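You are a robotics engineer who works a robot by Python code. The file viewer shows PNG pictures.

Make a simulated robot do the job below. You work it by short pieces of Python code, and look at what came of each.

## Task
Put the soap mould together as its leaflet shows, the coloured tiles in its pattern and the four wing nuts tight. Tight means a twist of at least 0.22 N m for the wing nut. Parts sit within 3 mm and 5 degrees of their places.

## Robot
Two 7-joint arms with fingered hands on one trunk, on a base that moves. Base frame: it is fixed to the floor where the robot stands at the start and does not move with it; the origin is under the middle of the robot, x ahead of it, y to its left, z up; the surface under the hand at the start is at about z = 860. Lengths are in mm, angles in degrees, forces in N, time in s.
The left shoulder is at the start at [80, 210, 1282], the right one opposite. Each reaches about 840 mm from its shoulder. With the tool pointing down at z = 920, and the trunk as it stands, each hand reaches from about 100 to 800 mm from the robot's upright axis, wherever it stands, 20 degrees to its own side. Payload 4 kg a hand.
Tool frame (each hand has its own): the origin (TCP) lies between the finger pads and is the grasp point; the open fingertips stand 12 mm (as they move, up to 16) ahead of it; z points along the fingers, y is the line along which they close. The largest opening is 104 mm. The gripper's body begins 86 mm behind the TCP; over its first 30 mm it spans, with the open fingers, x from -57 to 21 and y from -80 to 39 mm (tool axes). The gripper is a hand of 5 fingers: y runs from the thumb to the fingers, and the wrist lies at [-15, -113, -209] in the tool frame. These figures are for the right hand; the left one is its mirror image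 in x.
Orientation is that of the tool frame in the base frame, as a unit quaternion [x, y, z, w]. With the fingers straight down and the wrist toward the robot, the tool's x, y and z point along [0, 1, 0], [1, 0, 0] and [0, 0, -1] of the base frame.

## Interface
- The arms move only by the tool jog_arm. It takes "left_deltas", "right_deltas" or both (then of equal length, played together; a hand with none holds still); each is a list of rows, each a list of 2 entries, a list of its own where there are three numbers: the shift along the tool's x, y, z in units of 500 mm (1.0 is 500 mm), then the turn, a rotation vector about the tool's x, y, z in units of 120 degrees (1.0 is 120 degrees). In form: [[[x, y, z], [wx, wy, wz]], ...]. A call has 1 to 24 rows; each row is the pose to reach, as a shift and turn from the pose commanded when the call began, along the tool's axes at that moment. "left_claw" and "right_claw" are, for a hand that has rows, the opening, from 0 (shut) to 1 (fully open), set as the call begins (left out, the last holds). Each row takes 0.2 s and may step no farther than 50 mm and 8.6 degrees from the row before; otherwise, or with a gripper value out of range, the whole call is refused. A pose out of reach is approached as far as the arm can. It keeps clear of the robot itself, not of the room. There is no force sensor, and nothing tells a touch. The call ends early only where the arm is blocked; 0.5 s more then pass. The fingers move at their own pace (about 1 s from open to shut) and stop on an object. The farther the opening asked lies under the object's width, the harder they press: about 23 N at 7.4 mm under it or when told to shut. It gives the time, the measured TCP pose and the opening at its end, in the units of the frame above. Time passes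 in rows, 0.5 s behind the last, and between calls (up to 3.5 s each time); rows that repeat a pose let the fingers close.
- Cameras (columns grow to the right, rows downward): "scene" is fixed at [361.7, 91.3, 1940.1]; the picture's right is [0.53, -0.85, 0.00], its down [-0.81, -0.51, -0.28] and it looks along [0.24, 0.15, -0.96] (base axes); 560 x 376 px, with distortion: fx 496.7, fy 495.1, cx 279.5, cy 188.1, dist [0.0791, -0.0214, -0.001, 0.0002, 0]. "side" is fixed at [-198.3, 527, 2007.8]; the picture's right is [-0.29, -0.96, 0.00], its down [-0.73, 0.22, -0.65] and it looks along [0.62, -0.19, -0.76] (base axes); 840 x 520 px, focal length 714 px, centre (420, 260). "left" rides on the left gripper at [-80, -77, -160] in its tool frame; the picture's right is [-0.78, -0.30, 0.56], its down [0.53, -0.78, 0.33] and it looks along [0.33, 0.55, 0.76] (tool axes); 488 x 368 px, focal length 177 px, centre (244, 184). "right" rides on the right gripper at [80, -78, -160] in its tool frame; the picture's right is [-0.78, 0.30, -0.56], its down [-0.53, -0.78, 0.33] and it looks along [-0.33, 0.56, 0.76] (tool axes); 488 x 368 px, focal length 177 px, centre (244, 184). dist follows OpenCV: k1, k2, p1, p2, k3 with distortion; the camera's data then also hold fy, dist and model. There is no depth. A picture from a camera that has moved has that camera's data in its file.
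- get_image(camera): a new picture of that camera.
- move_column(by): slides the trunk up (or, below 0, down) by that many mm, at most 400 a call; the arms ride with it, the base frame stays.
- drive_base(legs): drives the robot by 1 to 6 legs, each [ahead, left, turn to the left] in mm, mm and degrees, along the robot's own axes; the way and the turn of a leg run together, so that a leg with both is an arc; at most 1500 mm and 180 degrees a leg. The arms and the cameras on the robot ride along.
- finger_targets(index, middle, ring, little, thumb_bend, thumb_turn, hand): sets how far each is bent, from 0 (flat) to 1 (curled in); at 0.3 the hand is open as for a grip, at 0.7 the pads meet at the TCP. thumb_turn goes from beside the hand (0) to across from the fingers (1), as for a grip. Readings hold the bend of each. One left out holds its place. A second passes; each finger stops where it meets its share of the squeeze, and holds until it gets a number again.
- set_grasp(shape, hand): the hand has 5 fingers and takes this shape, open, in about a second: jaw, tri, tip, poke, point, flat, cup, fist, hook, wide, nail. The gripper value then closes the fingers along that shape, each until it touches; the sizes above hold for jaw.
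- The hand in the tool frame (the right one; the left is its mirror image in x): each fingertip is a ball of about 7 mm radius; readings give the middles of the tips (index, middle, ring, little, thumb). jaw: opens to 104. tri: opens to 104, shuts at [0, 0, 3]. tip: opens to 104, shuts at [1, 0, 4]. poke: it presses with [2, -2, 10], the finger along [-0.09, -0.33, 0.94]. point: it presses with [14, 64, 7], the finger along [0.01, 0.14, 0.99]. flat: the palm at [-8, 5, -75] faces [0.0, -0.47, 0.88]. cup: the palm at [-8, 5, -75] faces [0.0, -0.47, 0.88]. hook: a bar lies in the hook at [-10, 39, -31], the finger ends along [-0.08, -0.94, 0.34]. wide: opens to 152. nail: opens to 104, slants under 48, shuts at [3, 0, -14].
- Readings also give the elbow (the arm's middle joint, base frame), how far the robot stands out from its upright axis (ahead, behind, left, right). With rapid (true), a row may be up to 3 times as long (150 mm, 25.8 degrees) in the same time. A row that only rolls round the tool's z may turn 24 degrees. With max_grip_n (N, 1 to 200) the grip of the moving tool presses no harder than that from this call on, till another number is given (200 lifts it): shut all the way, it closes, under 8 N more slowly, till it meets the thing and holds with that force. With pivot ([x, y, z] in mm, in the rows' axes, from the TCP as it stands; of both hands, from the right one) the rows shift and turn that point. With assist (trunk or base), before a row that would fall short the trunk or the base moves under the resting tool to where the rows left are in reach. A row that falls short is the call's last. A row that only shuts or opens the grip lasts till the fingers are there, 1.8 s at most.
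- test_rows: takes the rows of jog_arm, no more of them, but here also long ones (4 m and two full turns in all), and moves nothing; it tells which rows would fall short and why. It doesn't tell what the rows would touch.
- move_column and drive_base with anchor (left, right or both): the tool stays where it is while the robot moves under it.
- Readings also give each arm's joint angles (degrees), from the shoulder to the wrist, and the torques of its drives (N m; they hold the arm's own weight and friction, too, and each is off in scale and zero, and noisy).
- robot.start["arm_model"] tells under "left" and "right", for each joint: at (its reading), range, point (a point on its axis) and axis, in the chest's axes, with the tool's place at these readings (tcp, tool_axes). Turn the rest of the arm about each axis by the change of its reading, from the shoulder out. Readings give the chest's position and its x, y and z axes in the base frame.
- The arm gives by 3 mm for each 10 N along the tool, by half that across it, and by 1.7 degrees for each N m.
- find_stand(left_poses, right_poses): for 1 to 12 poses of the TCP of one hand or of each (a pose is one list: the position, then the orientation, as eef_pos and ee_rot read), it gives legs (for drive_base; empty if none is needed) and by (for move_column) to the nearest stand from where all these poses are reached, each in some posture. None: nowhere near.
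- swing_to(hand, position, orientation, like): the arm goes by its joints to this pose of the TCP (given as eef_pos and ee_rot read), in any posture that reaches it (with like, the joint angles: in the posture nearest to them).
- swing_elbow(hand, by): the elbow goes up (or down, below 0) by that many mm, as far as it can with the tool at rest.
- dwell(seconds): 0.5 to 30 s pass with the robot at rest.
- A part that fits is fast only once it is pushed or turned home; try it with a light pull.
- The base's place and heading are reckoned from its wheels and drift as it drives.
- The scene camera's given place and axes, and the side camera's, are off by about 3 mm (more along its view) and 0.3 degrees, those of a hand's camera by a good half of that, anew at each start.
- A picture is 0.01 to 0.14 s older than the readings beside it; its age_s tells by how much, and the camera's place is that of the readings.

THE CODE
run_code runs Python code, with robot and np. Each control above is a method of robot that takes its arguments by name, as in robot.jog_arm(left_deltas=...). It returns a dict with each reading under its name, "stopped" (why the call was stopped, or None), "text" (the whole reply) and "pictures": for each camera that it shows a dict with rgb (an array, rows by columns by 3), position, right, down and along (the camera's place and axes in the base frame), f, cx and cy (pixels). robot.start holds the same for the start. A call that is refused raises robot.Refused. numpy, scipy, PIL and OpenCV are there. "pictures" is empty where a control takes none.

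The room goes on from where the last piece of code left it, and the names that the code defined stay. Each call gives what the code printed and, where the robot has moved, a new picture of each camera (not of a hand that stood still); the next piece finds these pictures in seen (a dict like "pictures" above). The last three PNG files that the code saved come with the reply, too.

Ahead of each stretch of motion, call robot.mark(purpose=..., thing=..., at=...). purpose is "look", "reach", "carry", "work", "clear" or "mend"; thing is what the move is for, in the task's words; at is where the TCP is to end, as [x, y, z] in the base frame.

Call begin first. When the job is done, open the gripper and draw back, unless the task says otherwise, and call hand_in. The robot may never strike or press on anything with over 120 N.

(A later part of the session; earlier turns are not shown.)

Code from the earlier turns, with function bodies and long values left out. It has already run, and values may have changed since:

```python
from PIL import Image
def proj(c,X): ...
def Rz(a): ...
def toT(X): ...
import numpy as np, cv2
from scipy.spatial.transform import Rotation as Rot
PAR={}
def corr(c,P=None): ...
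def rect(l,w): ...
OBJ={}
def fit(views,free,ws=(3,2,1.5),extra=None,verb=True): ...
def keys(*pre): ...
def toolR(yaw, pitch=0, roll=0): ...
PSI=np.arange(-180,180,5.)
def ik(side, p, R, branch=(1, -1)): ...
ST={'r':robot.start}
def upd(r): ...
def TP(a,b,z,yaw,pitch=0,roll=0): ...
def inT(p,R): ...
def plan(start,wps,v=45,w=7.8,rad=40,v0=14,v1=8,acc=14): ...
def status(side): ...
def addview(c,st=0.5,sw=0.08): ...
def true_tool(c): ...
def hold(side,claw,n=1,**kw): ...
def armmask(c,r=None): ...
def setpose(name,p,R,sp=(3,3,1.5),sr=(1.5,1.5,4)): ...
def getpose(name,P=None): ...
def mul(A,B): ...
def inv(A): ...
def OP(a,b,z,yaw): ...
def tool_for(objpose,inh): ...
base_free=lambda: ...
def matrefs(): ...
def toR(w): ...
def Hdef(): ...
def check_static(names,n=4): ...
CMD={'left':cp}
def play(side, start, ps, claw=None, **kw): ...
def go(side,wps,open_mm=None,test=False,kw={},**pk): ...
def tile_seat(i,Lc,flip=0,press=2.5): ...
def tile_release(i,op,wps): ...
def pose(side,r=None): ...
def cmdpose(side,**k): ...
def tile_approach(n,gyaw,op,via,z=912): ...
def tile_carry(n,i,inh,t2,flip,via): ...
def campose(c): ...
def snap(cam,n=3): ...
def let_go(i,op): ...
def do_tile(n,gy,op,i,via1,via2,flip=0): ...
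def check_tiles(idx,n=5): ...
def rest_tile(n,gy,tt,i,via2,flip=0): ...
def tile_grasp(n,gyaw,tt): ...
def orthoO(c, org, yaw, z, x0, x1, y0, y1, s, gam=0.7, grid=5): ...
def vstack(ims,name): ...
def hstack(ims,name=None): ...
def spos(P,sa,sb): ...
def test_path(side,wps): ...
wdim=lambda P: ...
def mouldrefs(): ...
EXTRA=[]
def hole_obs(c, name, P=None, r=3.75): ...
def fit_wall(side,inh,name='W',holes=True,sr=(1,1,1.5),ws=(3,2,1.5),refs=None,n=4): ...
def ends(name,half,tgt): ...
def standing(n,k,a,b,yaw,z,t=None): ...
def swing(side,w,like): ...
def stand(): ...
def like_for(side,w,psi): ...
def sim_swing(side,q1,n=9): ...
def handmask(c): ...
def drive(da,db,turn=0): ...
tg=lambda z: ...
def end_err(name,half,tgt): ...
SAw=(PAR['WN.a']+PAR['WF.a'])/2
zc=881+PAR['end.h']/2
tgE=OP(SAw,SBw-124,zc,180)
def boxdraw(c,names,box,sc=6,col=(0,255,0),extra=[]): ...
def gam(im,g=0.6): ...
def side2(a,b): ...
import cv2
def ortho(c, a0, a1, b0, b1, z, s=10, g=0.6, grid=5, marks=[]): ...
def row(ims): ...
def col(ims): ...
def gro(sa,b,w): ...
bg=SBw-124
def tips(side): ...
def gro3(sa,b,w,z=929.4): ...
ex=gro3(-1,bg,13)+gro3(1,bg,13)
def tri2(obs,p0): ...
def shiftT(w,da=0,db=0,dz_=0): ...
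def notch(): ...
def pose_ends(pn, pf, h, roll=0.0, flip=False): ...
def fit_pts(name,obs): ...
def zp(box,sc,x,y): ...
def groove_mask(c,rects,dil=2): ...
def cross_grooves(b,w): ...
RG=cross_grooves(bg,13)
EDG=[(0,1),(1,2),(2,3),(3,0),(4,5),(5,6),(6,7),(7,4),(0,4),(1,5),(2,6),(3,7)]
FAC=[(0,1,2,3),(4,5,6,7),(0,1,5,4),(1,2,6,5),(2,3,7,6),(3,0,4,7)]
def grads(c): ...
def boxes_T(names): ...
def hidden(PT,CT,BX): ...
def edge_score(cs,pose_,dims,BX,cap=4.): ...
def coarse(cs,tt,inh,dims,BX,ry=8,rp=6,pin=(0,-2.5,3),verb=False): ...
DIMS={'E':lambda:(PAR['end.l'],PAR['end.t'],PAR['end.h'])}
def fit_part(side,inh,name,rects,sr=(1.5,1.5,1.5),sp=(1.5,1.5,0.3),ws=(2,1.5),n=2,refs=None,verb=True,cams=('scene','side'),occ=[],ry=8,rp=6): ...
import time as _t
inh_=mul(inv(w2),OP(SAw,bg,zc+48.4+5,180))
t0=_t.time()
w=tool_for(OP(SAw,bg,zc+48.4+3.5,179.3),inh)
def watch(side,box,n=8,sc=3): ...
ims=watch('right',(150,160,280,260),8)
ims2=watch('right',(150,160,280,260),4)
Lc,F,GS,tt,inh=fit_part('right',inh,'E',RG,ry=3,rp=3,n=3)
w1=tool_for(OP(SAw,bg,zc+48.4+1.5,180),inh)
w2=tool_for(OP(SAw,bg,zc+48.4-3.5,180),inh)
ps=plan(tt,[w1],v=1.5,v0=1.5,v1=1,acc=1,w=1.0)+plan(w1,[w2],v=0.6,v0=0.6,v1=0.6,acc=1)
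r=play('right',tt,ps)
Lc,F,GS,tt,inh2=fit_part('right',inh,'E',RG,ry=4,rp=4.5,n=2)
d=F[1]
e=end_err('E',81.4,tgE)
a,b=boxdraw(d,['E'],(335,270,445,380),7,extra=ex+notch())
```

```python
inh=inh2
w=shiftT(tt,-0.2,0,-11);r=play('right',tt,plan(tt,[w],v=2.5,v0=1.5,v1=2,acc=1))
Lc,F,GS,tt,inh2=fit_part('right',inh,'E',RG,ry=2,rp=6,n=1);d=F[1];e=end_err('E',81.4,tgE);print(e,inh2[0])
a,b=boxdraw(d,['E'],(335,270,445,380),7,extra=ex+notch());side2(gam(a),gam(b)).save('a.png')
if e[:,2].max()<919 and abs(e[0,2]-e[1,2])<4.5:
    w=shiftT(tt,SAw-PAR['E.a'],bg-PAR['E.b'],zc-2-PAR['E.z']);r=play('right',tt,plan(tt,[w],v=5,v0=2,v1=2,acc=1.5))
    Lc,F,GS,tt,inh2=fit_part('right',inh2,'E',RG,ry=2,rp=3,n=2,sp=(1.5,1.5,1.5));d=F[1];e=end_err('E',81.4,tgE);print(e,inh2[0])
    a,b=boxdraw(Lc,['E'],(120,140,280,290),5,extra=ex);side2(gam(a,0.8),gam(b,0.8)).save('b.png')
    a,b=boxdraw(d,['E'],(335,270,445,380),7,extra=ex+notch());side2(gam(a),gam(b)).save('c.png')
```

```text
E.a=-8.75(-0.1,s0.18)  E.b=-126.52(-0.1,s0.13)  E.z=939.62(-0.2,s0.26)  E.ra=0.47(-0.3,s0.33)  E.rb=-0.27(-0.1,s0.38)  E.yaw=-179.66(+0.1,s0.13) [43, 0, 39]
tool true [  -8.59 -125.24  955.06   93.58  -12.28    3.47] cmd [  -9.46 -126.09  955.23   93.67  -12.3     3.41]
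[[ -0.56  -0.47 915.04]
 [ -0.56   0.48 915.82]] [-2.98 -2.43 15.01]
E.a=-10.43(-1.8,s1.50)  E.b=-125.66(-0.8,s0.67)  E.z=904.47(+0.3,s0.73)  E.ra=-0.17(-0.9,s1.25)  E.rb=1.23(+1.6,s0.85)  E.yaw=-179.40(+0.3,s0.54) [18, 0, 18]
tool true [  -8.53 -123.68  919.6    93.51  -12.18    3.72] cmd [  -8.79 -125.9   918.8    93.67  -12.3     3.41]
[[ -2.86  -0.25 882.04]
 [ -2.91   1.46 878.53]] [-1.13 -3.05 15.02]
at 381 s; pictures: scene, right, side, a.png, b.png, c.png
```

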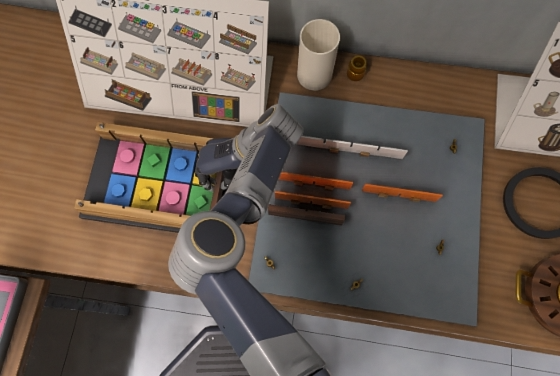

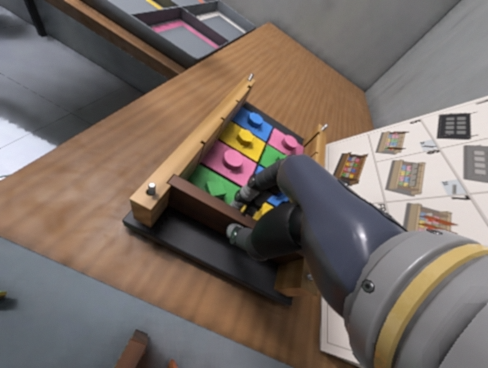

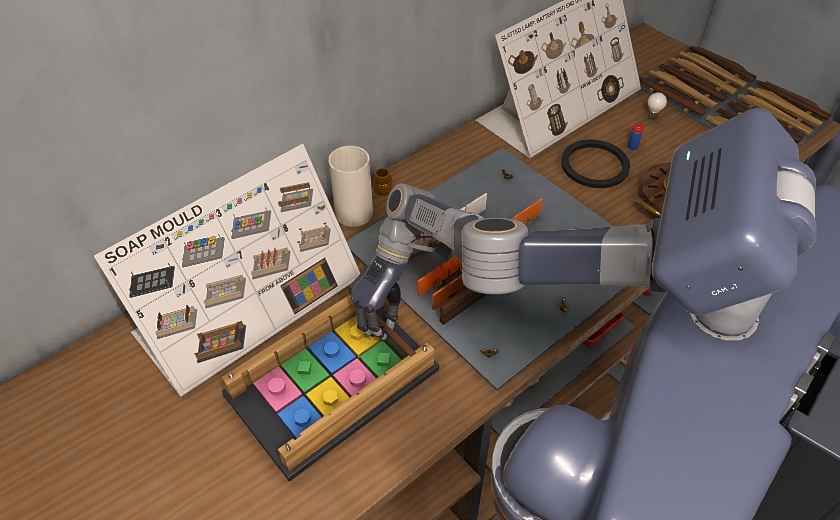

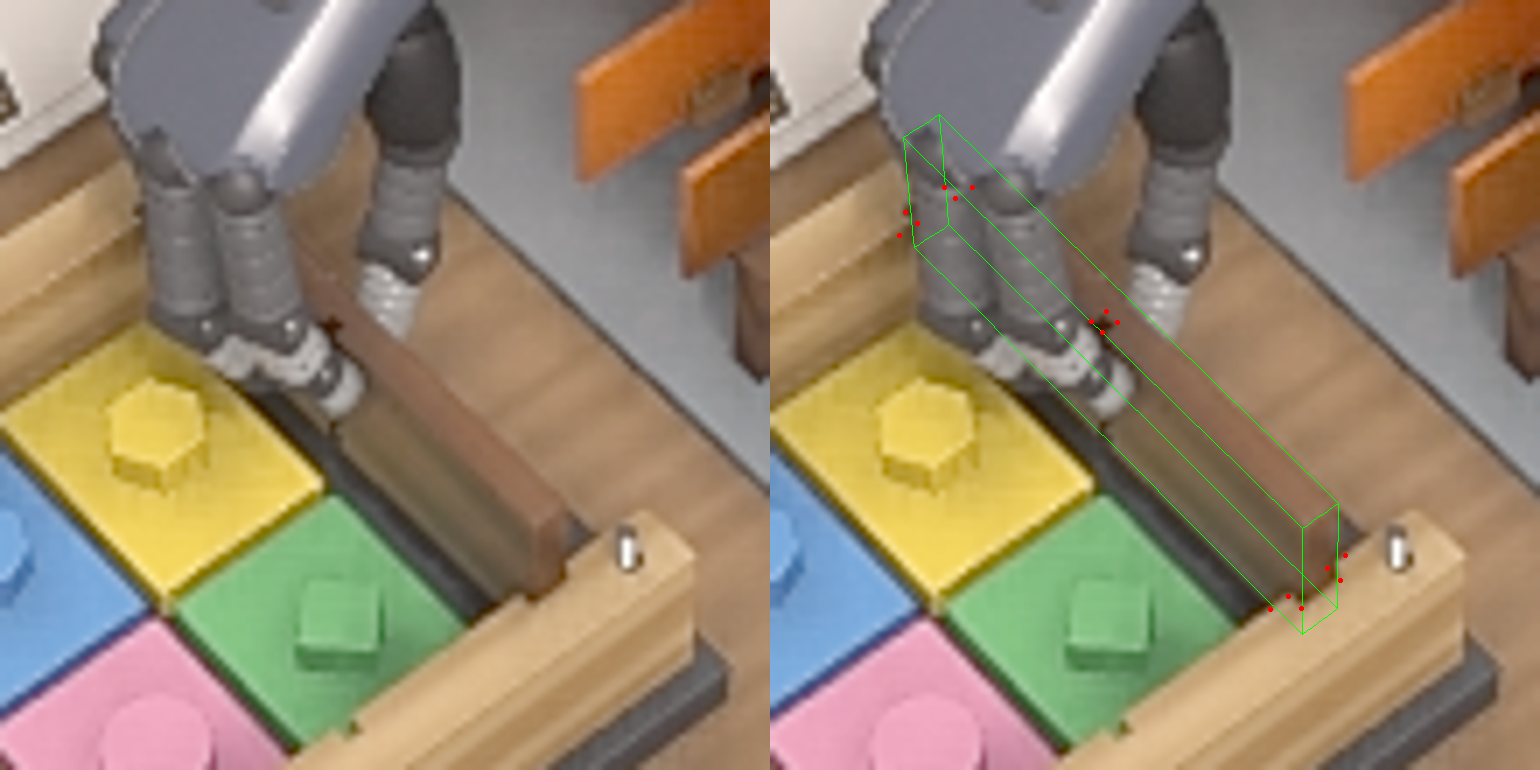

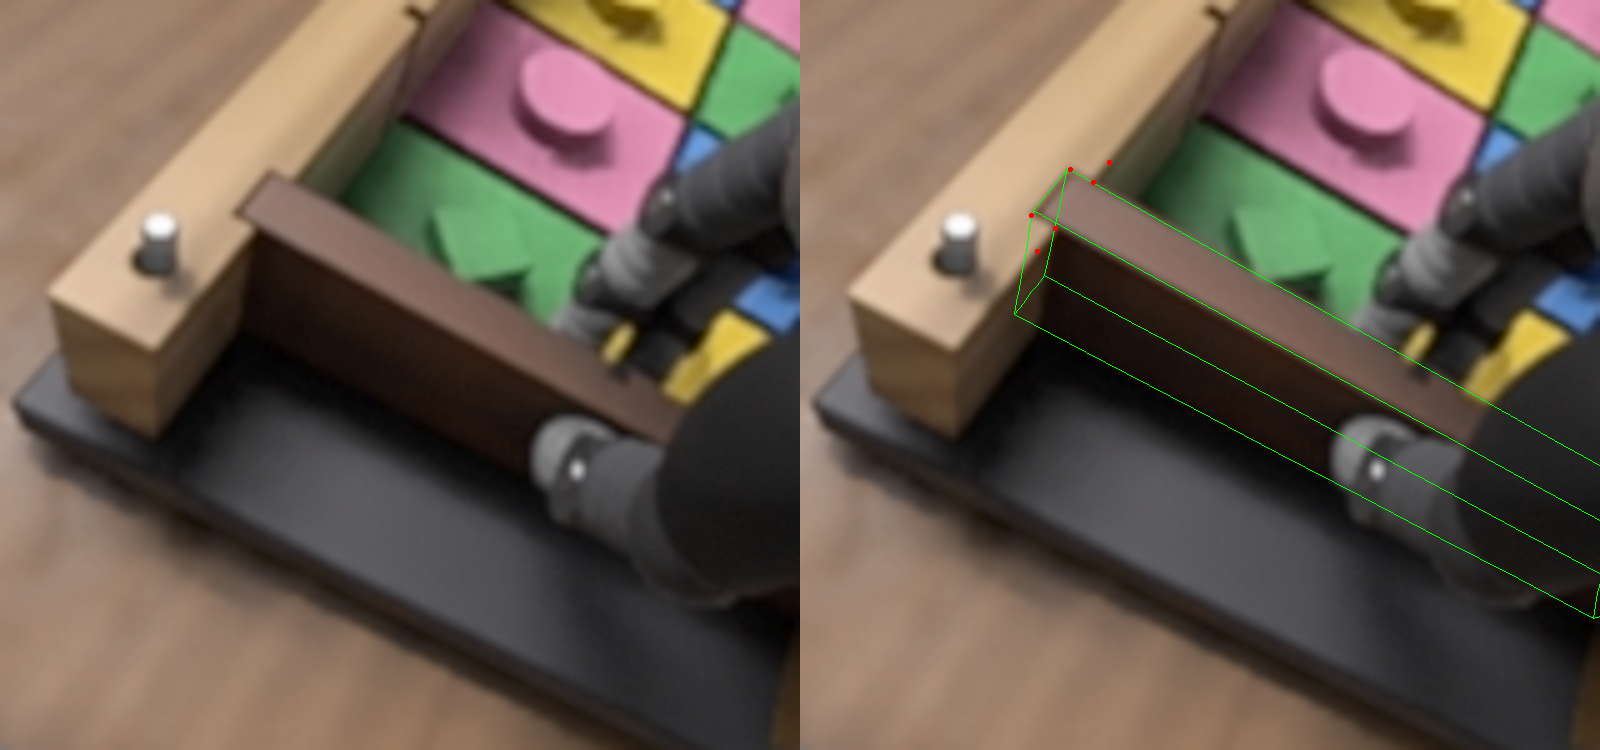

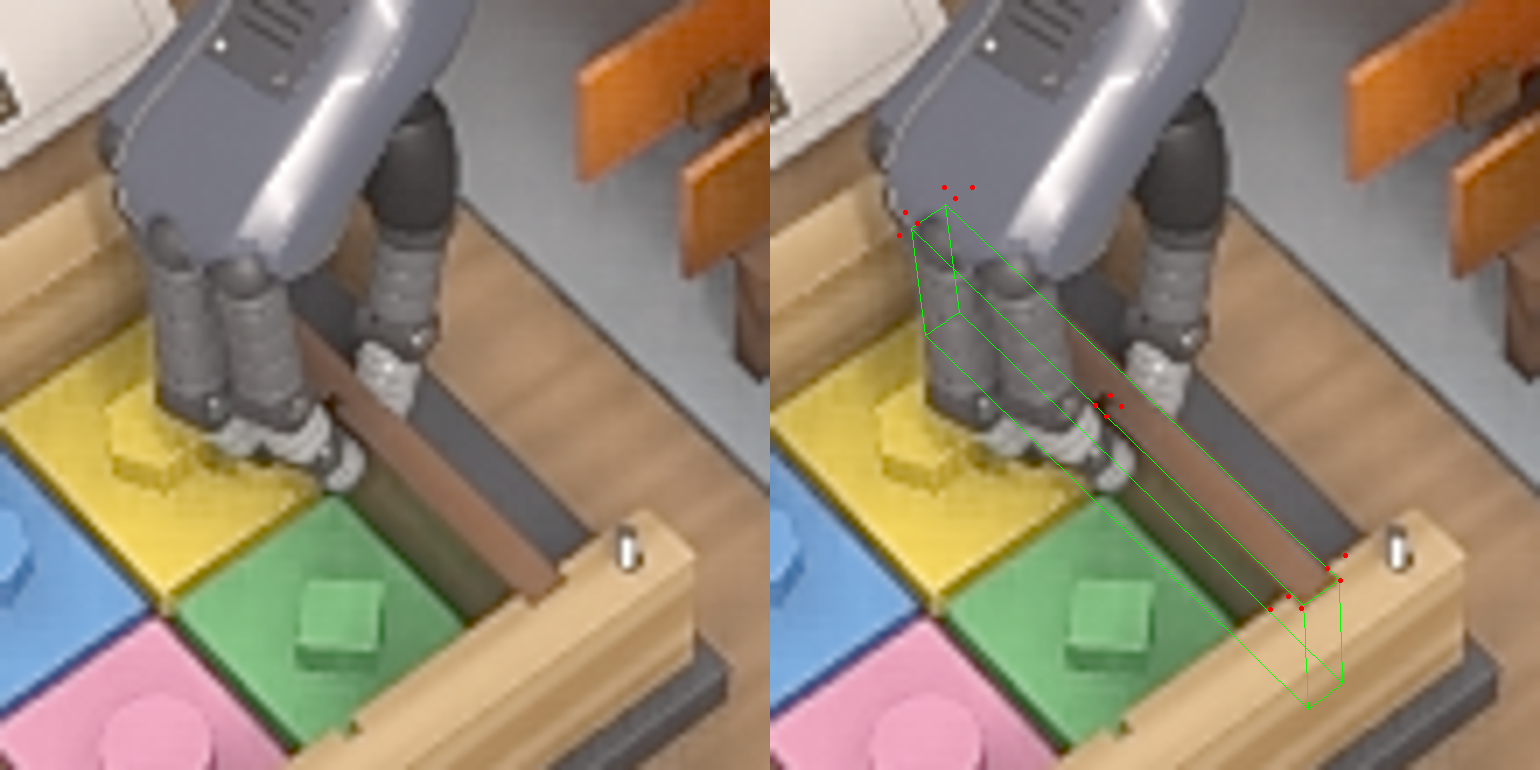

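```python
r=ST['r'];print([k for k in r.keys()])
print(r['left_fingertips'],r['left_joint angles'],r['right_joint angles'])
for k in r:
    if 'bend' in k: print(k,r[k])
c=snap('left',2);Image.fromarray(c['rgb']).resize((976,736),Image.BICUBIC).save('a.png')
print(stand(),inT(*CMD['left']))
for nm,w in [('hov',TP(-40.6,-321,1000,0)),('pick',TP(-40.6,-321,908,0)),('mid',TP(-25,-100,1000,-45)),('hovL',TP(-8,122,1000,-90)),('seat',TP(-8,122,919,-90))]:
    for psi in [(20,40),(40,60),(60,80),(80,110)]:
        o=like_for('left',w,psi);print(nm,psi,o if o is None else [np.round(x,0) for x in o] )
```

```text
['stopped', 'text', 'time', 'left_eef_pos', 'left_ee_rot', 'left_grip_width', 'left_shape', 'left_bend', 'left_fingertips', 'left_joint angles', 'left_joint torques', 'left_elbow', 'right_eef_pos', 'right_ee_rot', 'right_grip_width', 'right_shape', 'right_bend', 'right_fingertips', 'right_joint angles', 'right_joint torques', 'right_elbow', "right joints allow a turn about the tool's z of", 'trunk travel left (down, up)', 'robot x, y, heading', 'stands out', 'chest position', 'chest axes', 'pictures']
[[-6.9, -0.3, -2.8], [9.6, -3.6, -7.9], [25.2, -6.6, -55.6], [35.9, -8.4, -61.7], [0.2, 8.4, -6.9]] [-41.5, -50.6, 96.1, 129.4, 68.8, -81.7, -12.3] [-30.4, 82.5, 118.8, 50.9, -65.6, -86.8, -109.8]
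left_bend [0.74, 0.76, 0.95, 0.96, 0.78, 1.0]
right_bend [0.68, 0.7, 1.0, 1.0, 0.65, 1.0]
(np.float64(-531.4258310721764), np.float64(-199.21410059224897), np.float64(9.80707367806801)) [-344.28  248.88 1029.92   14.79    0.04   -0.1 ]
(side, stand, pT, yaw, pitch=0, zs=1281.6, psi=(-10, 100), full=False)
hov (20, 40) [np.float64(25.0), np.float64(20.0), array([-39.,  49., -26.,  68.,  -9., -90.,  50.]), array([ 251.,   79., -209.])]
hov (40, 60) [np.float64(28.0), np.float64(60.0), array([-22.,  66., -69.,  68.,  24., -87.,  72.]), array([ 337.,  126., -128.])]
hov (60, 80) [np.float64(34.0), np.float64(80.0), array([-19.,  77., -87.,  68.,  40., -81.,  81.]), array([360., 131., -69.])]
hov (80, 110) [np.float64(39.0), np.float64(95.0), array([-20.,  85., -99.,  68.,  51., -75.,  87.]), array([366., 126., -21.])]
pick (20, 40) [np.float64(38.0), np.float64(20.0), array([-39.,  42., -29.,  61., -11., -77.,  55.]), array([ 231.,   96., -233.])]
pick (40, 60) [np.float64(39.0), np.float64(60.0), array([-23.,  58., -74.,  61.,  19., -76.,  76.]), array([ 317.,  129., -163.])]
pick (60, 80) [np.float64(44.0), np.float64(80.0), array([-21.,  68., -92.,  61.,  34., -71.,  85.]), array([ 345.,  126., -111.])]
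pick (80, 110) [np.float64(47.0), np.float64(90.0), array([ -22.,   73., -100.,   61.,   41.,  -68.,   89.]), array([353., 119., -83.])]
mid (20, 40) [np.float64(38.0), np.float64(40.0), array([ 22.,  49., -57.,  88.,  51., -77., -11.]), array([ 274.,  307., -205.])]
mid (40, 60) [np.float64(50.0), np.float64(60.0), array([ 29.,  62., -75.,  88.,  62., -65.,  -3.]), array([ 297.,  352., -146.])]
mid (60, 80) [np.float64(55.0), np.float64(70.0), array([ 31.,  69., -83.,  88.,  68., -59.,   0.]), array([ 307.,  367., -112.])]
mid (80, 110) [np.float64(49.0), np.float64(80.0), array([ 31.,  75., -90.,  88.,  74., -52.,   3.]), array([316., 375., -75.])]
hovL (20, 40) [np.float64(12.0), np.float64(40.0), array([  28.,   67.,  -44.,   41.,   78., -103.,  -93.]), array([ 310.,  347., -131.])]
hovL (40, 60) [np.float64(19.0), np.float64(60.0), array([ 32.,  72., -64.,  41.,  96., -96., -93.]), array([307., 375., -98.])]
hovL (60, 80) [np.float64(26.0), np.float64(80.0), array([ 34.,  79., -83.,  41., 115., -89., -95.]), array([309., 390., -58.])]
hovL (80, 110) [np.float64(31.0), np.float64(95.0), array([ 34.,  84., -97.,  41., 129., -84., -98.]), array([313., 393., -26.])]
seat (20, 40) [np.float64(20.0), np.float64(40.0), array([  26.,   62.,  -45.,   33.,   74.,  -95., -102.]), array([ 304.,  332., -154.])]
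seat (40, 60) [np.float64(25.0), np.float64(60.0), array([  29.,   66.,  -65.,   33.,   94.,  -90., -102.]), array([ 306.,  356., -127.])]
seat (60, 80) [np.float64(31.0), np.float64(80.0), array([  31.,   72.,  -85.,   33.,  113.,  -84., -103.]), array([312., 370., -95.])]
seat (80, 110) [np.float64(31.0), np.float64(85.0), array([  31.,   73.,  -90.,   33.,  118.,  -83., -104.]), array([314., 372., -86.])]
at 383 s; pictures: a.png
```

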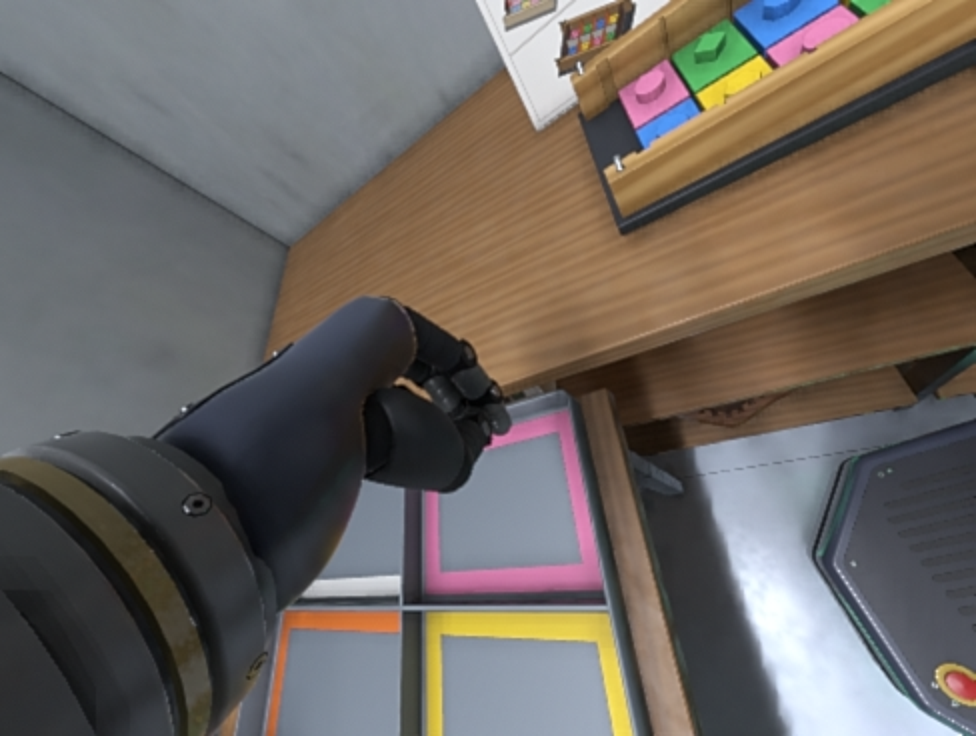

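```python
for w,psi in [(TP(-40.6,-321,1000,0),(40,60)),(TP(-40.6,-321,1020,0),(20,40)),(TP(-200,0,1030,0),(40,60)),(TP(-120,-200,1030,0),(40,60))]:
    o=like_for('left',w,psi);print(inT(*w),o[0],np.round(o[2]));sim_swing('left',o[2],9)
c0=inT(*CMD['right'])
wps=[shiftT(CMD['right'],0,0,60),TP(60,-600,1030,0)]
r=go('right',wps,test=True)
for p,y in [((60,-600,1030),0),((129,-400,950),0),((60,-520,1030),0)]:
    for psi in[(0,30),(30,60),(60,100)]:
        o=like_for('right',TP(*p,y),psi);print(p,psi,o[0].round(),np.round(o[2]),np.round(o[3]))
```

```text
[ -40.6 -321.  1000.     0.     0.     0. ] 28.019998247007933 [-22.  66. -69.  68.  24. -87.  72.]
   [-346.  247. 1031.] z-axis [ 0. -0. -1.] elbow [-697.  123. 1091.]
   [-298.  149.  951.] z-axis [-0.  -0.4 -0.9] elbow [-657.   90. 1043.]
   [-243.   21.  917.] z-axis [-0.1 -0.7 -0.7] elbow [-605.   59. 1008.]
   [-202. -114.  927.] z-axis [-0.3 -0.8 -0.5] elbow [-543.   30.  987.]
   [-183. -232.  958.] z-axis [-0.4 -0.8 -0.4] elbow [-473.    7.  983.]
   [-180. -318.  985.] z-axis [-0.5 -0.6 -0.5] elbow [-399.  -10.  998.]
   [-170. -363.  991.] z-axis [-0.5 -0.5 -0.7] elbow [-329.  -20. 1033.]
   [-126. -364.  986.] z-axis [-0.3 -0.2 -0.9] elbow [-267.  -22. 1086.]
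   [ -39. -321. 1000.] z-axis [ 0.  0. -1.] elbow [-221.  -18. 1155.]
[ -40.6 -321.  1020.     0.     0.     0. ] 22.45248949211016 [-28.  58. -49.  69.   9. -93.  60.]
   [-346.  247. 1031.] z-axis [ 0. -0. -1.] elbow [-697.  123. 1091.]
   [-307.  169.  950.] z-axis [-0.  -0.4 -0.9] elbow [-659.   94. 1046.]
   [-259.   61.  903.] z-axis [-0.1 -0.6 -0.8] elbow [-611.   65. 1012.]
   [-216.  -58.  892.] z-axis [-0.3 -0.7 -0.6] elbow [-555.   37.  990.]
   [-186. -169.  908.] z-axis [-0.4 -0.7 -0.6] elbow [-492.   11.  983.]
   [-166. -255.  933.] z-axis [-0.5 -0.6 -0.6] elbow [-426.  -11.  991.]
   [-144. -310.  956.] z-axis [-0.5 -0.4 -0.8] elbow [-361.  -28. 1016.]
   [-104. -331.  980.] z-axis [-0.3 -0.2 -0.9] elbow [-301.  -40. 1058.]
   [ -39. -321. 1020.] z-axis [ 0.  0. -1.] elbow [-250.  -46. 1114.]
[-200.   -0. 1030.    0.    0.    0.] 10.057449131052863 [  62.   39.  -86.  137.   23. -100.   38.]
   [-346.  247. 1031.] z-axis [ 0. -0. -1.] elbow [-697.  123. 1091.]
   [-332.  153.  973.] z-axis [-0.  -0.3 -0.9] elbow [-681.   64. 1055.]
   [-290.   63.  967.] z-axis [ 0.  -0.5 -0.8] elbow [-644.   19. 1025.]
   [-239.   -4.  999.] z-axis [ 0.1 -0.7 -0.7] elbow [-593.   -3. 1002.]
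   [-197.  -45. 1046.] z-axis [ 0.1 -0.7 -0.7] elbow [-537.    0.  987.]
   [-174.  -65. 1082.] z-axis [ 0.1 -0.6 -0.8] elbow [-487.   29.  983.]
   [-166.  -67. 1093.] z-axis [ 0.1 -0.5 -0.9] elbow [-451.   78.  991.]
   [-173.  -46. 1073.] z-axis [ 0.1 -0.3 -1. ] elbow [-438.  140. 1013.]
   [-199.    0. 1030.] z-axis [ 0.  0. -1.] elbow [-451.  202. 1048.]
[-120. -200. 1030.    0.    0.    0.] 13.523352005271889 [   3.   62.  -77.  105.   27. -101.   75.]
   [-346.  247. 1031.] z-axis [ 0. -0. -1.] elbow [-697.  123. 1091.]
   [-306.  138.  966.] z-axis [-0.  -0.4 -0.9] elbow [-663.   82. 1045.]
   [-256.   18.  957.] z-axis [-0.1 -0.7 -0.7] elbow [-614.   48. 1011.]
   [-214.  -92.  989.] z-axis [-0.2 -0.8 -0.6] elbow [-552.   25.  989.]
   [-191. -179. 1037.] z-axis [-0.3 -0.8 -0.5] elbow [-482.   14.  983.]
   [-186. -239. 1072.] z-axis [-0.4 -0.7 -0.6] elbow [-408.   18.  994.]
   [-182. -267. 1078.] z-axis [-0.3 -0.5 -0.8] elbow [-339.   35. 1024.]
   [-162. -257. 1058.] z-axis [-0.2 -0.3 -0.9] elbow [-280.   64. 1073.]
   [-119. -200. 1030.] z-axis [ 0.  0. -1.] elbow [-240.   98. 1137.]
16 rows: every row is in reach
(60, -600, 1030) (0, 30) 33.0 [ 66.  50. -40.  81.  40. -82.  -8.] [ 156. -419. -203.]
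(60, -600, 1030) (30, 60) 35.0 [ 72.  55. -51.  81.  47. -78.  -3.] [ 138. -443. -182.]
(60, -600, 1030) (60, 100) 28.0 [ 79.  66. -70.  81.  60. -67.   5.] [ 112. -482. -127.]
(129, -400, 950) (0, 30) 44.0 [ 39.  44. -44.  75.  20. -71.  16.] [ 223. -345. -227.]
(129, -400, 950) (30, 60) 53.0 [ 50.  59. -75.  75.  37. -62.  33.] [ 227. -420. -157.]
(129, -400, 950) (60, 100) 56.0 [ 51.  65. -84.  75.  42. -58.  39.] [ 232. -436. -127.]
(60, -520, 1030) (0, 30) 30.0 [ 60.  46. -43.  90.  34. -85.   3.] [ 169. -398. -217.]
(60, -520, 1030) (30, 60) 37.0 [ 69.  55. -59.  90.  43. -78.  12.] [ 148. -441. -181.]
(60, -520, 1030) (60, 100) 33.0 [ 74.  64. -73.  90.  52. -71.  19.] [ 134. -475. -135.]
at 385 s; pictures: scene, side
```

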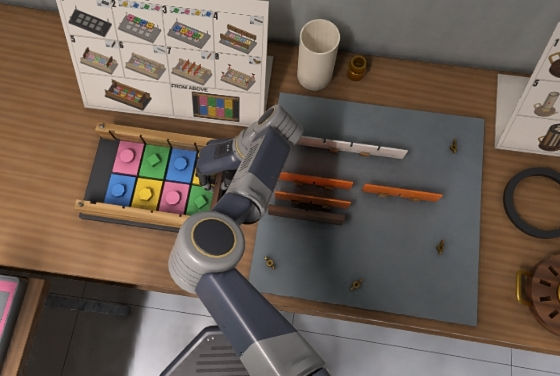

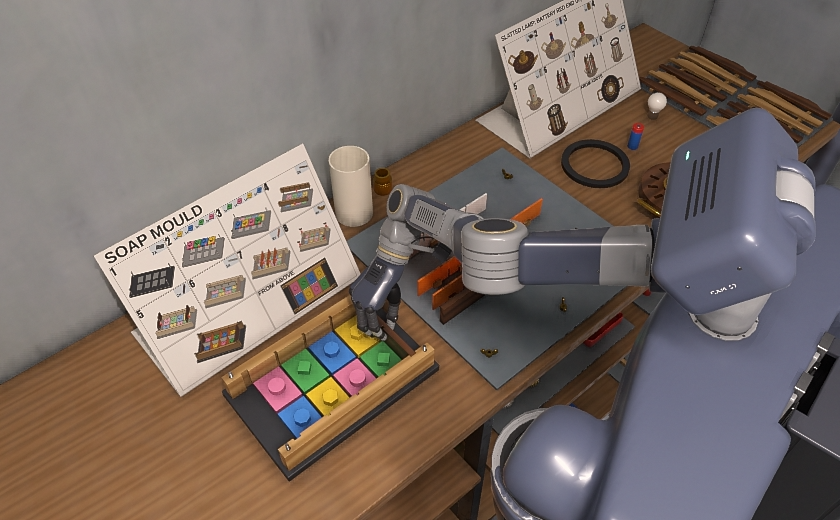

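```python
for wps in [[TP(-200,0,1030,0)],[TP(-150,-100,1030,0)],[TP(-120,100,1030,-30)]]:
    r=go('left',wps,test=True)
for p,y in [((-150,0,1040),0),((-150,-100,1050),0),((-130,-150,1060),0),((-100,-250,1060),0),((-150,-100,1050),-20)]:
    for psi in [(50,70),(70,100)]:
        w=TP(*p,y);o=like_for('left',w,psi);print(p,y,o[0].round(),np.round(o[2]));sim_swing('left',o[2],7)
```

```text
10 rows: left hand would fall short: row 8, 9, 10 (row 8: joint 1 at its end (1 is at the shoulder); short by 5.0 mm and 0.0 degrees; another posture of the arm reaches the last pose; with assist the robot looks for a place from which the rows are in reach)
12 rows: left hand would fall short: row 6, 7, 8, 9, 10, 11, 12 (row 6: the arm would meet the robot's body; short by 45.0 mm and 2.0 degrees; another posture of the arm reaches the last pose; with assist the robot looks for a place from which the rows are in reach)
9 rows: every row is in reach
(-150, 0, 1040) 0 20.0 [ 52.  51. -79. 127.  32. -95.  44.]
   [-346.  247. 1031.] z-axis [ 0. -0. -1.] elbow [-697.  123. 1091.]
   [-305.  120.  969.] z-axis [ 0.  -0.4 -0.9] elbow [-662.   49. 1038.]
   [-229.   11.  998.] z-axis [ 0.1 -0.7 -0.7] elbow [-593.    8. 1001.]
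   [-167.  -55. 1067.] z-axis [ 0.1 -0.7 -0.7] elbow [-509.   11.  983.]
   [-138.  -85. 1115.] z-axis [ 0.1 -0.7 -0.7] elbow [-435.   60.  991.]
   [-132.  -74. 1103.] z-axis [ 0.1 -0.4 -0.9] elbow [-394.  142. 1027.]
   [-149.    0. 1040.] z-axis [ 0.  0. -1.] elbow [-400.  230. 1090.]
(-150, 0, 1040) 0 20.0 [ 54.  68. -89. 127.  41. -85.  59.]
   [-346.  247. 1031.] z-axis [ 0. -0. -1.] elbow [-697.  123. 1091.]
   [-281.  105.  982.] z-axis [ 0.1 -0.5 -0.9] elbow [-650.   45. 1030.]
   [-190.   -8. 1045.] z-axis [ 0.2 -0.8 -0.6] elbow [-563.    8.  992.]
   [-137.  -79. 1144.] z-axis [ 0.2 -0.8 -0.5] elbow [-464.   25.  984.]
   [-126. -119. 1190.] z-axis [ 0.2 -0.7 -0.7] elbow [-386.   95. 1012.]
   [-126. -108. 1144.] z-axis [ 0.1 -0.4 -0.9] elbow [-357.  192. 1077.]
   [-149.    0. 1040.] z-axis [ 0.  0. -1.] elbow [-386.  278. 1172.]
(-150, -100, 1050) 0 17.0 [ 27.  70. -85. 123.  38. -98.  76.]
   [-346.  247. 1031.] z-axis [ 0. -0. -1.] elbow [-697.  123. 1091.]
   [-281.   90.  977.] z-axis [ 0.1 -0.5 -0.8] elbow [-646.   57. 1029.]
   [-206.  -51. 1032.] z-axis [ 0.  -0.8 -0.6] elbow [-562.   18.  991.]
   [-170. -148. 1121.] z-axis [-0.1 -0.9 -0.5] elbow [-460.   19.  984.]
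   [-172. -204. 1163.] z-axis [-0.1 -0.7 -0.7] elbow [-364.   60. 1014.]
   [-170. -200. 1127.] z-axis [-0.1 -0.5 -0.9] elbow [-298.  130. 1081.]
   [-149. -100. 1050.] z-axis [ 0.  0. -1.] elbow [-278.  204. 1178.]
(-150, -100, 1050) 0 24.0 [ 28.  83. -93. 123.  46. -89.  86.]
   [-346.  247. 1031.] z-axis [ 0. -0. -1.] elbow [-697.  123. 1091.]
   [-264.   77.  989.] z-axis [ 0.1 -0.6 -0.8] elbow [-637.   54. 1023.]
   [-183.  -70. 1071.] z-axis [ 0.1 -0.9 -0.5] elbow [-540.   16.  987.]
   [-163. -173. 1181.] z-axis [-0.1 -0.9 -0.4] elbow [-426.   22.  990.]
   [-184. -236. 1215.] z-axis [-0.1 -0.8 -0.6] elbow [-325.   71. 1038.]
   [-184. -230. 1149.] z-axis [-0.1 -0.5 -0.9] elbow [-267.  147. 1128.]
   [-149. -100. 1050.] z-axis [ 0.  0. -1.] elbow [-266.  215. 1248.]
(-130, -150, 1060) 0 15.0 [  15.   72.  -81.  114.   39. -100.   78.]
   [-346.  247. 1031.] z-axis [ 0. -0. -1.] elbow [-697.  123. 1091.]
   [-279.   87.  973.] z-axis [ 0.  -0.6 -0.8] elbow [-643.   62. 1028.]
   [-208.  -64. 1021.] z-axis [-0.  -0.8 -0.6] elbow [-558.   22.  990.]
   [-176. -174. 1106.] z-axis [-0.2 -0.9 -0.5] elbow [-455.   14.  985.]
   [-180. -238. 1150.] z-axis [-0.3 -0.7 -0.6] elbow [-353.   40. 1017.]
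   [-174. -241. 1121.] z-axis [-0.2 -0.4 -0.9] elbow [-276.   93. 1086.]
   [-129. -150. 1060.] z-axis [ 0.  0. -1.] elbow [-240.  154. 1186.]
(-130, -150, 1060) 0 30.0 [ 15.  93. -95. 114.  53. -85.  93.]
   [-346.  247. 1031.] z-axis [ 0. -0. -1.] elbow [-697.  123. 1091.]
   [-252.   64.  992.] z-axis [ 0.1 -0.6 -0.8] elbow [-629.   56. 1019.]
   [-175. -101. 1087.] z-axis [ 0.  -0.9 -0.4] elbow [-524.   16.  984.]
   [-174. -220. 1205.] z-axis [-0.2 -0.9 -0.3] elbow [-401.   14.  996.]
   [-214. -293. 1234.] z-axis [-0.3 -0.8 -0.6] elbow [-293.   51. 1059.]
   [-207. -289. 1154.] z-axis [-0.2 -0.5 -0.9] elbow [-229.  110. 1167.]
   [-129. -150. 1060.] z-axis [ 0.  0. -1.] elbow [-227.  164. 1299.]
(-100, -250, 1060) 0 16.0 [ -6.  74. -78.  95.  37. -99.  80.]
   [-346.  247. 1031.] z-axis [ 0. -0. -1.] elbow [-697.  123. 1091.]
   [-276.   86.  959.] z-axis [-0.  -0.6 -0.8] elbow [-639.   70. 1027.]
   [-209.  -86.  991.] z-axis [-0.2 -0.8 -0.5] elbow [-554.   29.  989.]
   [-186. -223. 1066.] z-axis [-0.4 -0.8 -0.4] elbow [-451.    6.  985.]
   [-195. -305. 1108.] z-axis [-0.5 -0.6 -0.6] elbow [-346.    5. 1020.]
   [-180. -320. 1090.] z-axis [-0.3 -0.4 -0.9] elbow [-258.   25. 1093.]
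   [ -99. -250. 1060.] z-axis [ 0.  0. -1.] elbow [-205.   57. 1196.]
(-100, -250, 1060) 0 29.0 [ -5.  92. -95.  95.  55. -86.  93.]
   [-346.  247. 1031.] z-axis [ 0. -0. -1.] elbow [-697.  123. 1091.]
   [-252.   56.  977.] z-axis [ 0.1 -0.7 -0.7] elbow [-627.   65. 1019.]
   [-183. -135. 1054.] z-axis [-0.1 -0.9 -0.4] elbow [-524.   20.  985.]
   [-194. -279. 1161.] z-axis [-0.4 -0.9 -0.3] elbow [-405.   -2.  996.]
   [-241. -362. 1188.] z-axis [-0.6 -0.6 -0.5] elbow [-292.    4. 1058.]
   [-225. -365. 1120.] z-axis [-0.4 -0.4 -0.9] elbow [-214.   31. 1165.]
   [ -99. -250. 1060.] z-axis [ 0.  0. -1.] elbow [-193.   64. 1297.]
(-150, -100, 1050) -20 24.0 [ 34.  57. -77. 123.  39. -91.  43.]
   [-346.  247. 1031.] z-axis [ 0. -0. -1.] elbow [-697.  123. 1091.]
   [-292.  109.  973.] z-axis [ 0.1 -0.5 -0.9] elbow [-656.   57. 1035.]
   [-216.  -16. 1009.] z-axis [ 0.1 -0.7 -0.7] elbow [-583.   17.  997.]
   [-165. -105. 1088.] z-axis [ 0.  -0.8 -0.6] elbow [-494.   15.  983.]
   [-150. -158. 1139.] z-axis [ 0.  -0.7 -0.7] elbow [-408.   54.  996.]
   [-150. -167. 1123.] z-axis [ 0.  -0.4 -0.9] elbow [-347.  125. 1041.]
   [-149. -100. 1050.] z-axis [ 0. -0. -1.] elbow [-326.  206. 1115.]
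(-150, -100, 1050) -20 24.0 [ 37.  70. -85. 123.  46. -82.  52.]
   [-346.  247. 1031.] z-axis [ 0. -0. -1.] elbow [-697.  123. 1091.]
   [-275.   97.  983.] z-axis [ 0.1 -0.5 -0.9] elbow [-647.   53. 1029.]
   [-189.  -33. 1046.] z-axis [ 0.2 -0.8 -0.6] elbow [-562.   14.  991.]
   [-146. -124. 1147.] z-axis [ 0.1 -0.9 -0.5] elbow [-460.   21.  984.]
   [-148. -185. 1197.] z-axis [ 0.  -0.8 -0.6] elbow [-369.   73. 1014.]
   [-153. -193. 1154.] z-axis [ 0.  -0.5 -0.9] elbow [-314.  155. 1081.]
   [-149. -100. 1050.] z-axis [ 0. -0. -1.] elbow [-311.  236. 1178.]
at 387 s; pictures: scene, side
```

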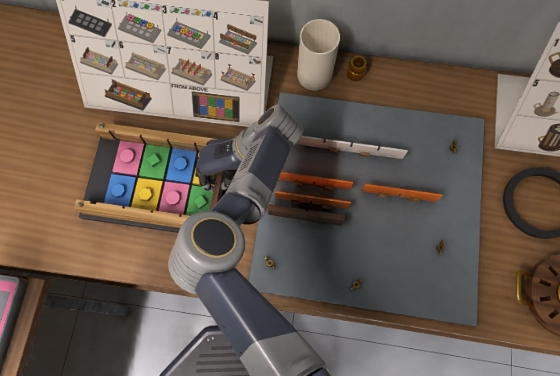

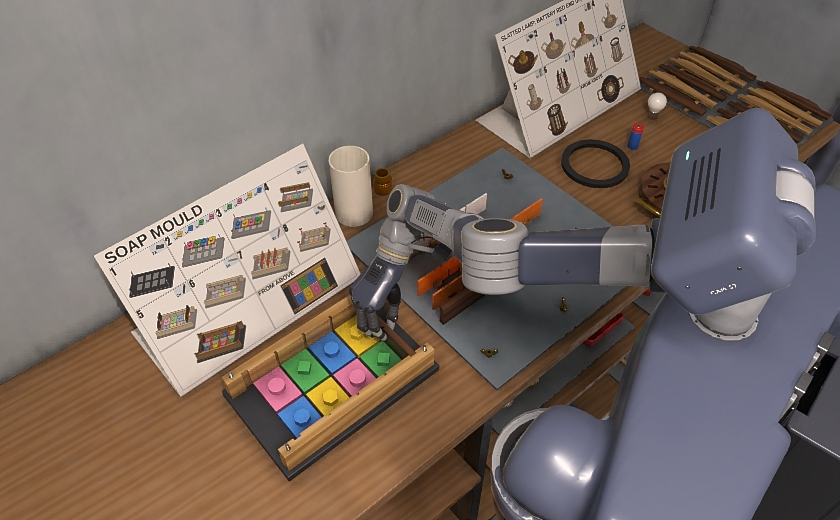

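```python
standing('ER','end',SAw,bg,180,881);EXTRA.append('ER')
wp=TP(60,-590,1030,0)
robot.mark(purpose='clear',thing='end wall',at=[float(x) for x in wp[0]])
hold('right',26,left_deltas=[[[0,0,0],[0,0,0]]],left_claw=1.0)
r=go('right',[shiftT(CMD['right'],0,0,70),wp],v0=8)
print(r['left_fingertips'],r['left_bend'],r['left_grip_width'])
s,d=check_static(['WN','WF','ER']);print({k:round(PAR[k],2) for k in keys('WN.','WF.','ER.')})
a,b=boxdraw(s,['ER'],(160,120,270,250),6);side2(gam(a),gam(b)).save('a.png')
```

```text
t=392.6 right T [  60.47 -589.94 1029.6     0.01    0.16   -0.03] w 24.1 q [-0.1, 96.1, 105.2, 83.3, -59.6, -67.6, -84.1] elbowT [-128. -327. 1318.] stopped None
[[-8.4, 53.7, 4.2], [7.8, 59.6, 3.8], [25.2, -6.6, -55.6], [35.9, -8.4, -61.7], [-0.4, -60.3, 2.3]] [0.33, 0.3, 0.95, 0.96, 0.33, 0.97] 98.4
median px 0.089 n 499 [('scene', 237), ('side', 262)]
WN [-0.18, 0.01, -0.04] [np.float64(0.11), np.float64(0.11), np.float64(0.06)]
WF [1.55, 0.27, 0.01] [np.float64(0.13), np.float64(0.12), np.float64(0.07)]
ER [0.02, 0.08, 0.18] [np.float64(2.0), np.float64(0.13), np.float64(0.16)]
{'WN.a': -96.26, 'WN.b': -2.42, 'WN.yaw': 89.95, 'WN.z': 881.05, 'WF.a': 81.49, 'WF.b': -1.96, 'WF.yaw': 89.98, 'WF.z': 881.0, 'ER.a': -8.05, 'ER.b': -126.26, 'ER.yaw': 180.18, 'ER.z': 881.0}
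at 393 s; pictures: scene, right, left, side, a.png
```

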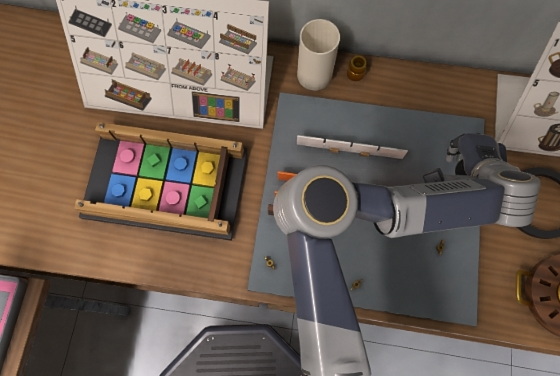

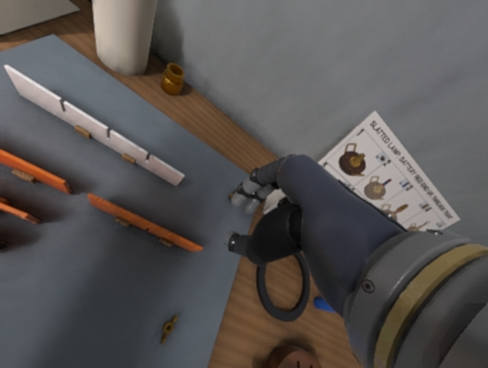

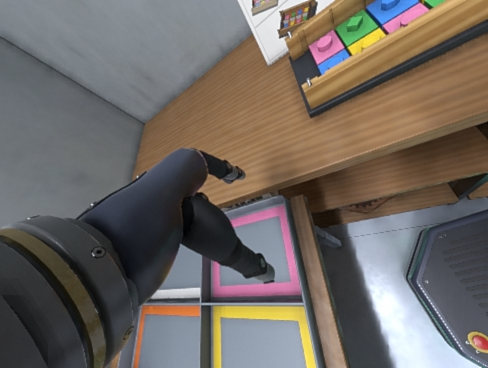

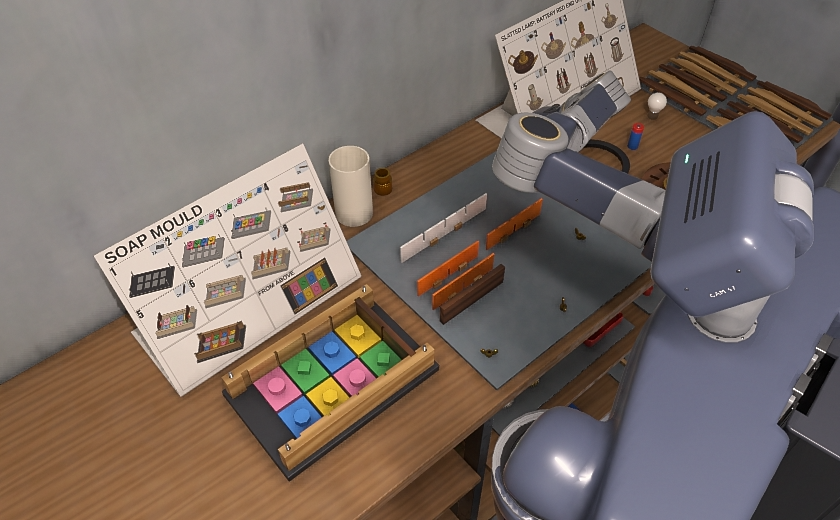

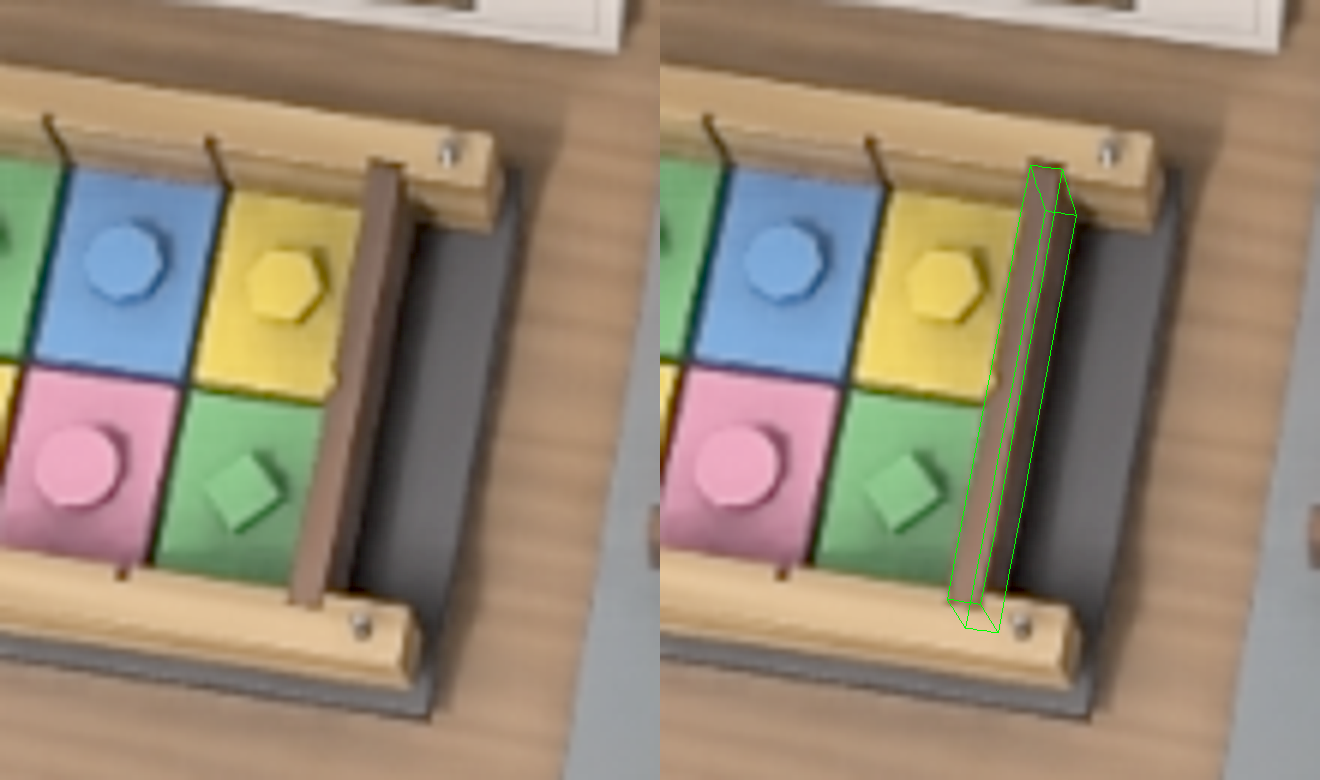

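```python
print(PSI.min(),PSI.max())
def scan(side,p,y,psis=(-120,-90,-60,-30,0,30,60,90)):
    st=stand();a,b,h_=st;zs=ST['r']['chest position'][2];pp=(np.array(p,float)-[a,b,zs])@Rz(np.radians(h_));q,E,mg=ik(side,pp,toolR(y-h_,0))
    return {int(s):int(mg[np.argmin(abs(PSI-s))]) for s in psis},q,E
for nm,p,y in [('park',(60,-590,1030),0),('wh',(129,-400,908),0),('whP',(-8,-2,975),0),('whS',(-8,-2,920),0),('or1',(40,-330,908),0),('or3',(40,-520,908),0),('o+60',(-8,58,975),90),('o+60s',(-8,58,920),90),('o0',(-8,-2,975),90),('o-60',(-8,-62,975),90)]:
    print(nm,scan('right',p,y)[0])
o=like_for('right',CMD['right'],(10,40));print(np.round(o[2]));sim_swing('right',o[2],9)
m,q,E=scan('right',(60,-590,1030),0)
for s_ in(-120,-90,-60,-30,0,30,60):
    i=np.argmin(abs(PSI-s_));print(s_,np.round(q[i]),np.round(np.array([stand()[0],stand()[1],1281])+Rz(np.radians(stand()[2]))@E[i]))
```

```text
-180.0 175.0
park {-120: 18, -90: 37, -60: 26, -30: 20, 0: 22, 30: 31, 60: 28, 90: 25}
wh {-120: 21, -90: 44, -60: 55, -30: 48, 0: 46, 30: 49, 60: 57, 90: 44}
whP {-120: 25, -90: 32, -60: 34, -30: 39, 0: 29, 30: 24, 60: 27, 90: 36}
whS {-120: 22, -90: 34, -60: 35, -30: 45, 0: 36, 30: 32, 60: 33, 90: 41}
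or1 {-120: 18, -90: 38, -60: 53, -30: 44, 0: 40, 30: 40, 60: 47, 90: 38}
or3 {-120: 19, -90: 40, -60: 41, -30: 37, 0: 39, 30: 35, 60: 26, 90: 28}
o+60 {-120: 25, -90: 36, -60: 36, -30: 36, 0: 36, 30: 36, 60: 36, 90: 36}
o+60s {-120: 24, -90: 30, -60: 30, -30: 30, 0: 30, 30: 30, 60: 30, 90: 30}
o0 {-120: 25, -90: 36, -60: 28, -30: 26, 0: 30, 30: 39, 60: 51, 90: 43}
o-60 {-120: 25, -90: 29, -60: 20, -30: 18, 0: 23, 30: 34, 60: 49, 90: 43}
[ 71.  55. -52.  83.  46. -79.  -1.]
   [  60. -592. 1029.] z-axis [ 0.  0. -1.] elbow [-128. -326. 1315.]
   [  48. -726. 1124.] z-axis [ 0.2 -0.2 -1. ] elbow [-118. -371. 1281.]
   [  29. -804. 1232.] z-axis [ 0.3 -0.4 -0.9] elbow [-119. -419. 1247.]
   [  24. -824. 1323.] z-axis [ 0.4 -0.5 -0.8] elbow [-132. -467. 1215.]
   [  44. -802. 1369.] z-axis [ 0.5 -0.6 -0.7] elbow [-156. -512. 1185.]
   [  80. -757. 1353.] z-axis [ 0.5 -0.5 -0.7] elbow [-189. -550. 1158.]
   [ 109. -705. 1277.] z-axis [ 0.4 -0.4 -0.8] elbow [-229. -580. 1134.]
   [ 106. -651. 1159.] z-axis [ 0.3 -0.2 -0.9] elbow [-273. -601. 1113.]
   [  61. -590. 1029.] z-axis [ 0.  0. -1.] elbow [-317. -612. 1095.]
-120 [  3. 105. 117.  83. -69. -59. -88.] [-134. -345. 1368.]
-90 [ -2.  86.  94.  83. -50. -76. -78.] [-129. -315. 1262.]
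-60 [  1.  66.  70.  83. -30. -89. -62.] [-152. -335. 1155.]
-30 [ 14.  50.  40.  83.  -6. -95. -43.] [-197. -399. 1077.]
0 [ 40.  43.   0.  83.  18. -93. -24.] [-253. -491. 1049.]
30 [ 65.  50. -40.  83.  40. -83.  -6.] [-304. -585. 1077.]
60 [ 78.  66. -70.  83.  59. -68.   7.] [-336. -656. 1155.]
at 393 s; pictures: none, as the robot has not moved
```

```python
robot.mark(purpose='clear',thing='end wall',at=[float(x) for x in CMD['right'][0]])
r=upd(robot.swing_elbow(hand='right',by=-265));status('right')
assert toT(np.array(ST['r']['right_elbow']))[2]<1120
robot.mark(purpose='reach',thing='end wall',at=[float(x) for x in TP(-40.6,-321.1,908,0)[0]])
w=TP(-150,-100,1050,0);o=like_for('left',w,(55,72));print(np.round(o[2]))
try:
    r=swing('left',w,o[2])
    r=go('left',[TP(-40.6,-321.1,985,0),TP(-40.6,-321.1,938,0)],test=True)
except robot.Refused as e_: print(e_)
```

```text
t=395.1 right T [  60.72 -588.85 1028.4     0.01    0.      0.  ] w 24.1 q [26.1, 44.4, 21.0, 83.0, 6.2, -94.3, -33.5] elbowT [-224. -445. 1054.] stopped None
[ 28.  70. -85. 123.  38. -98.  75.]
t=401.4 left T [-149.3  -100.06 1050.3     0.17   -0.32    0.07] w 98.4 q [26.6, 66.9, -83.0, 123.6, 36.5, -100.5, 73.8] elbowT [-278.  197. 1162.] stopped None
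10 rows: every row is in reach
at 401 s; pictures: scene, left, side
```

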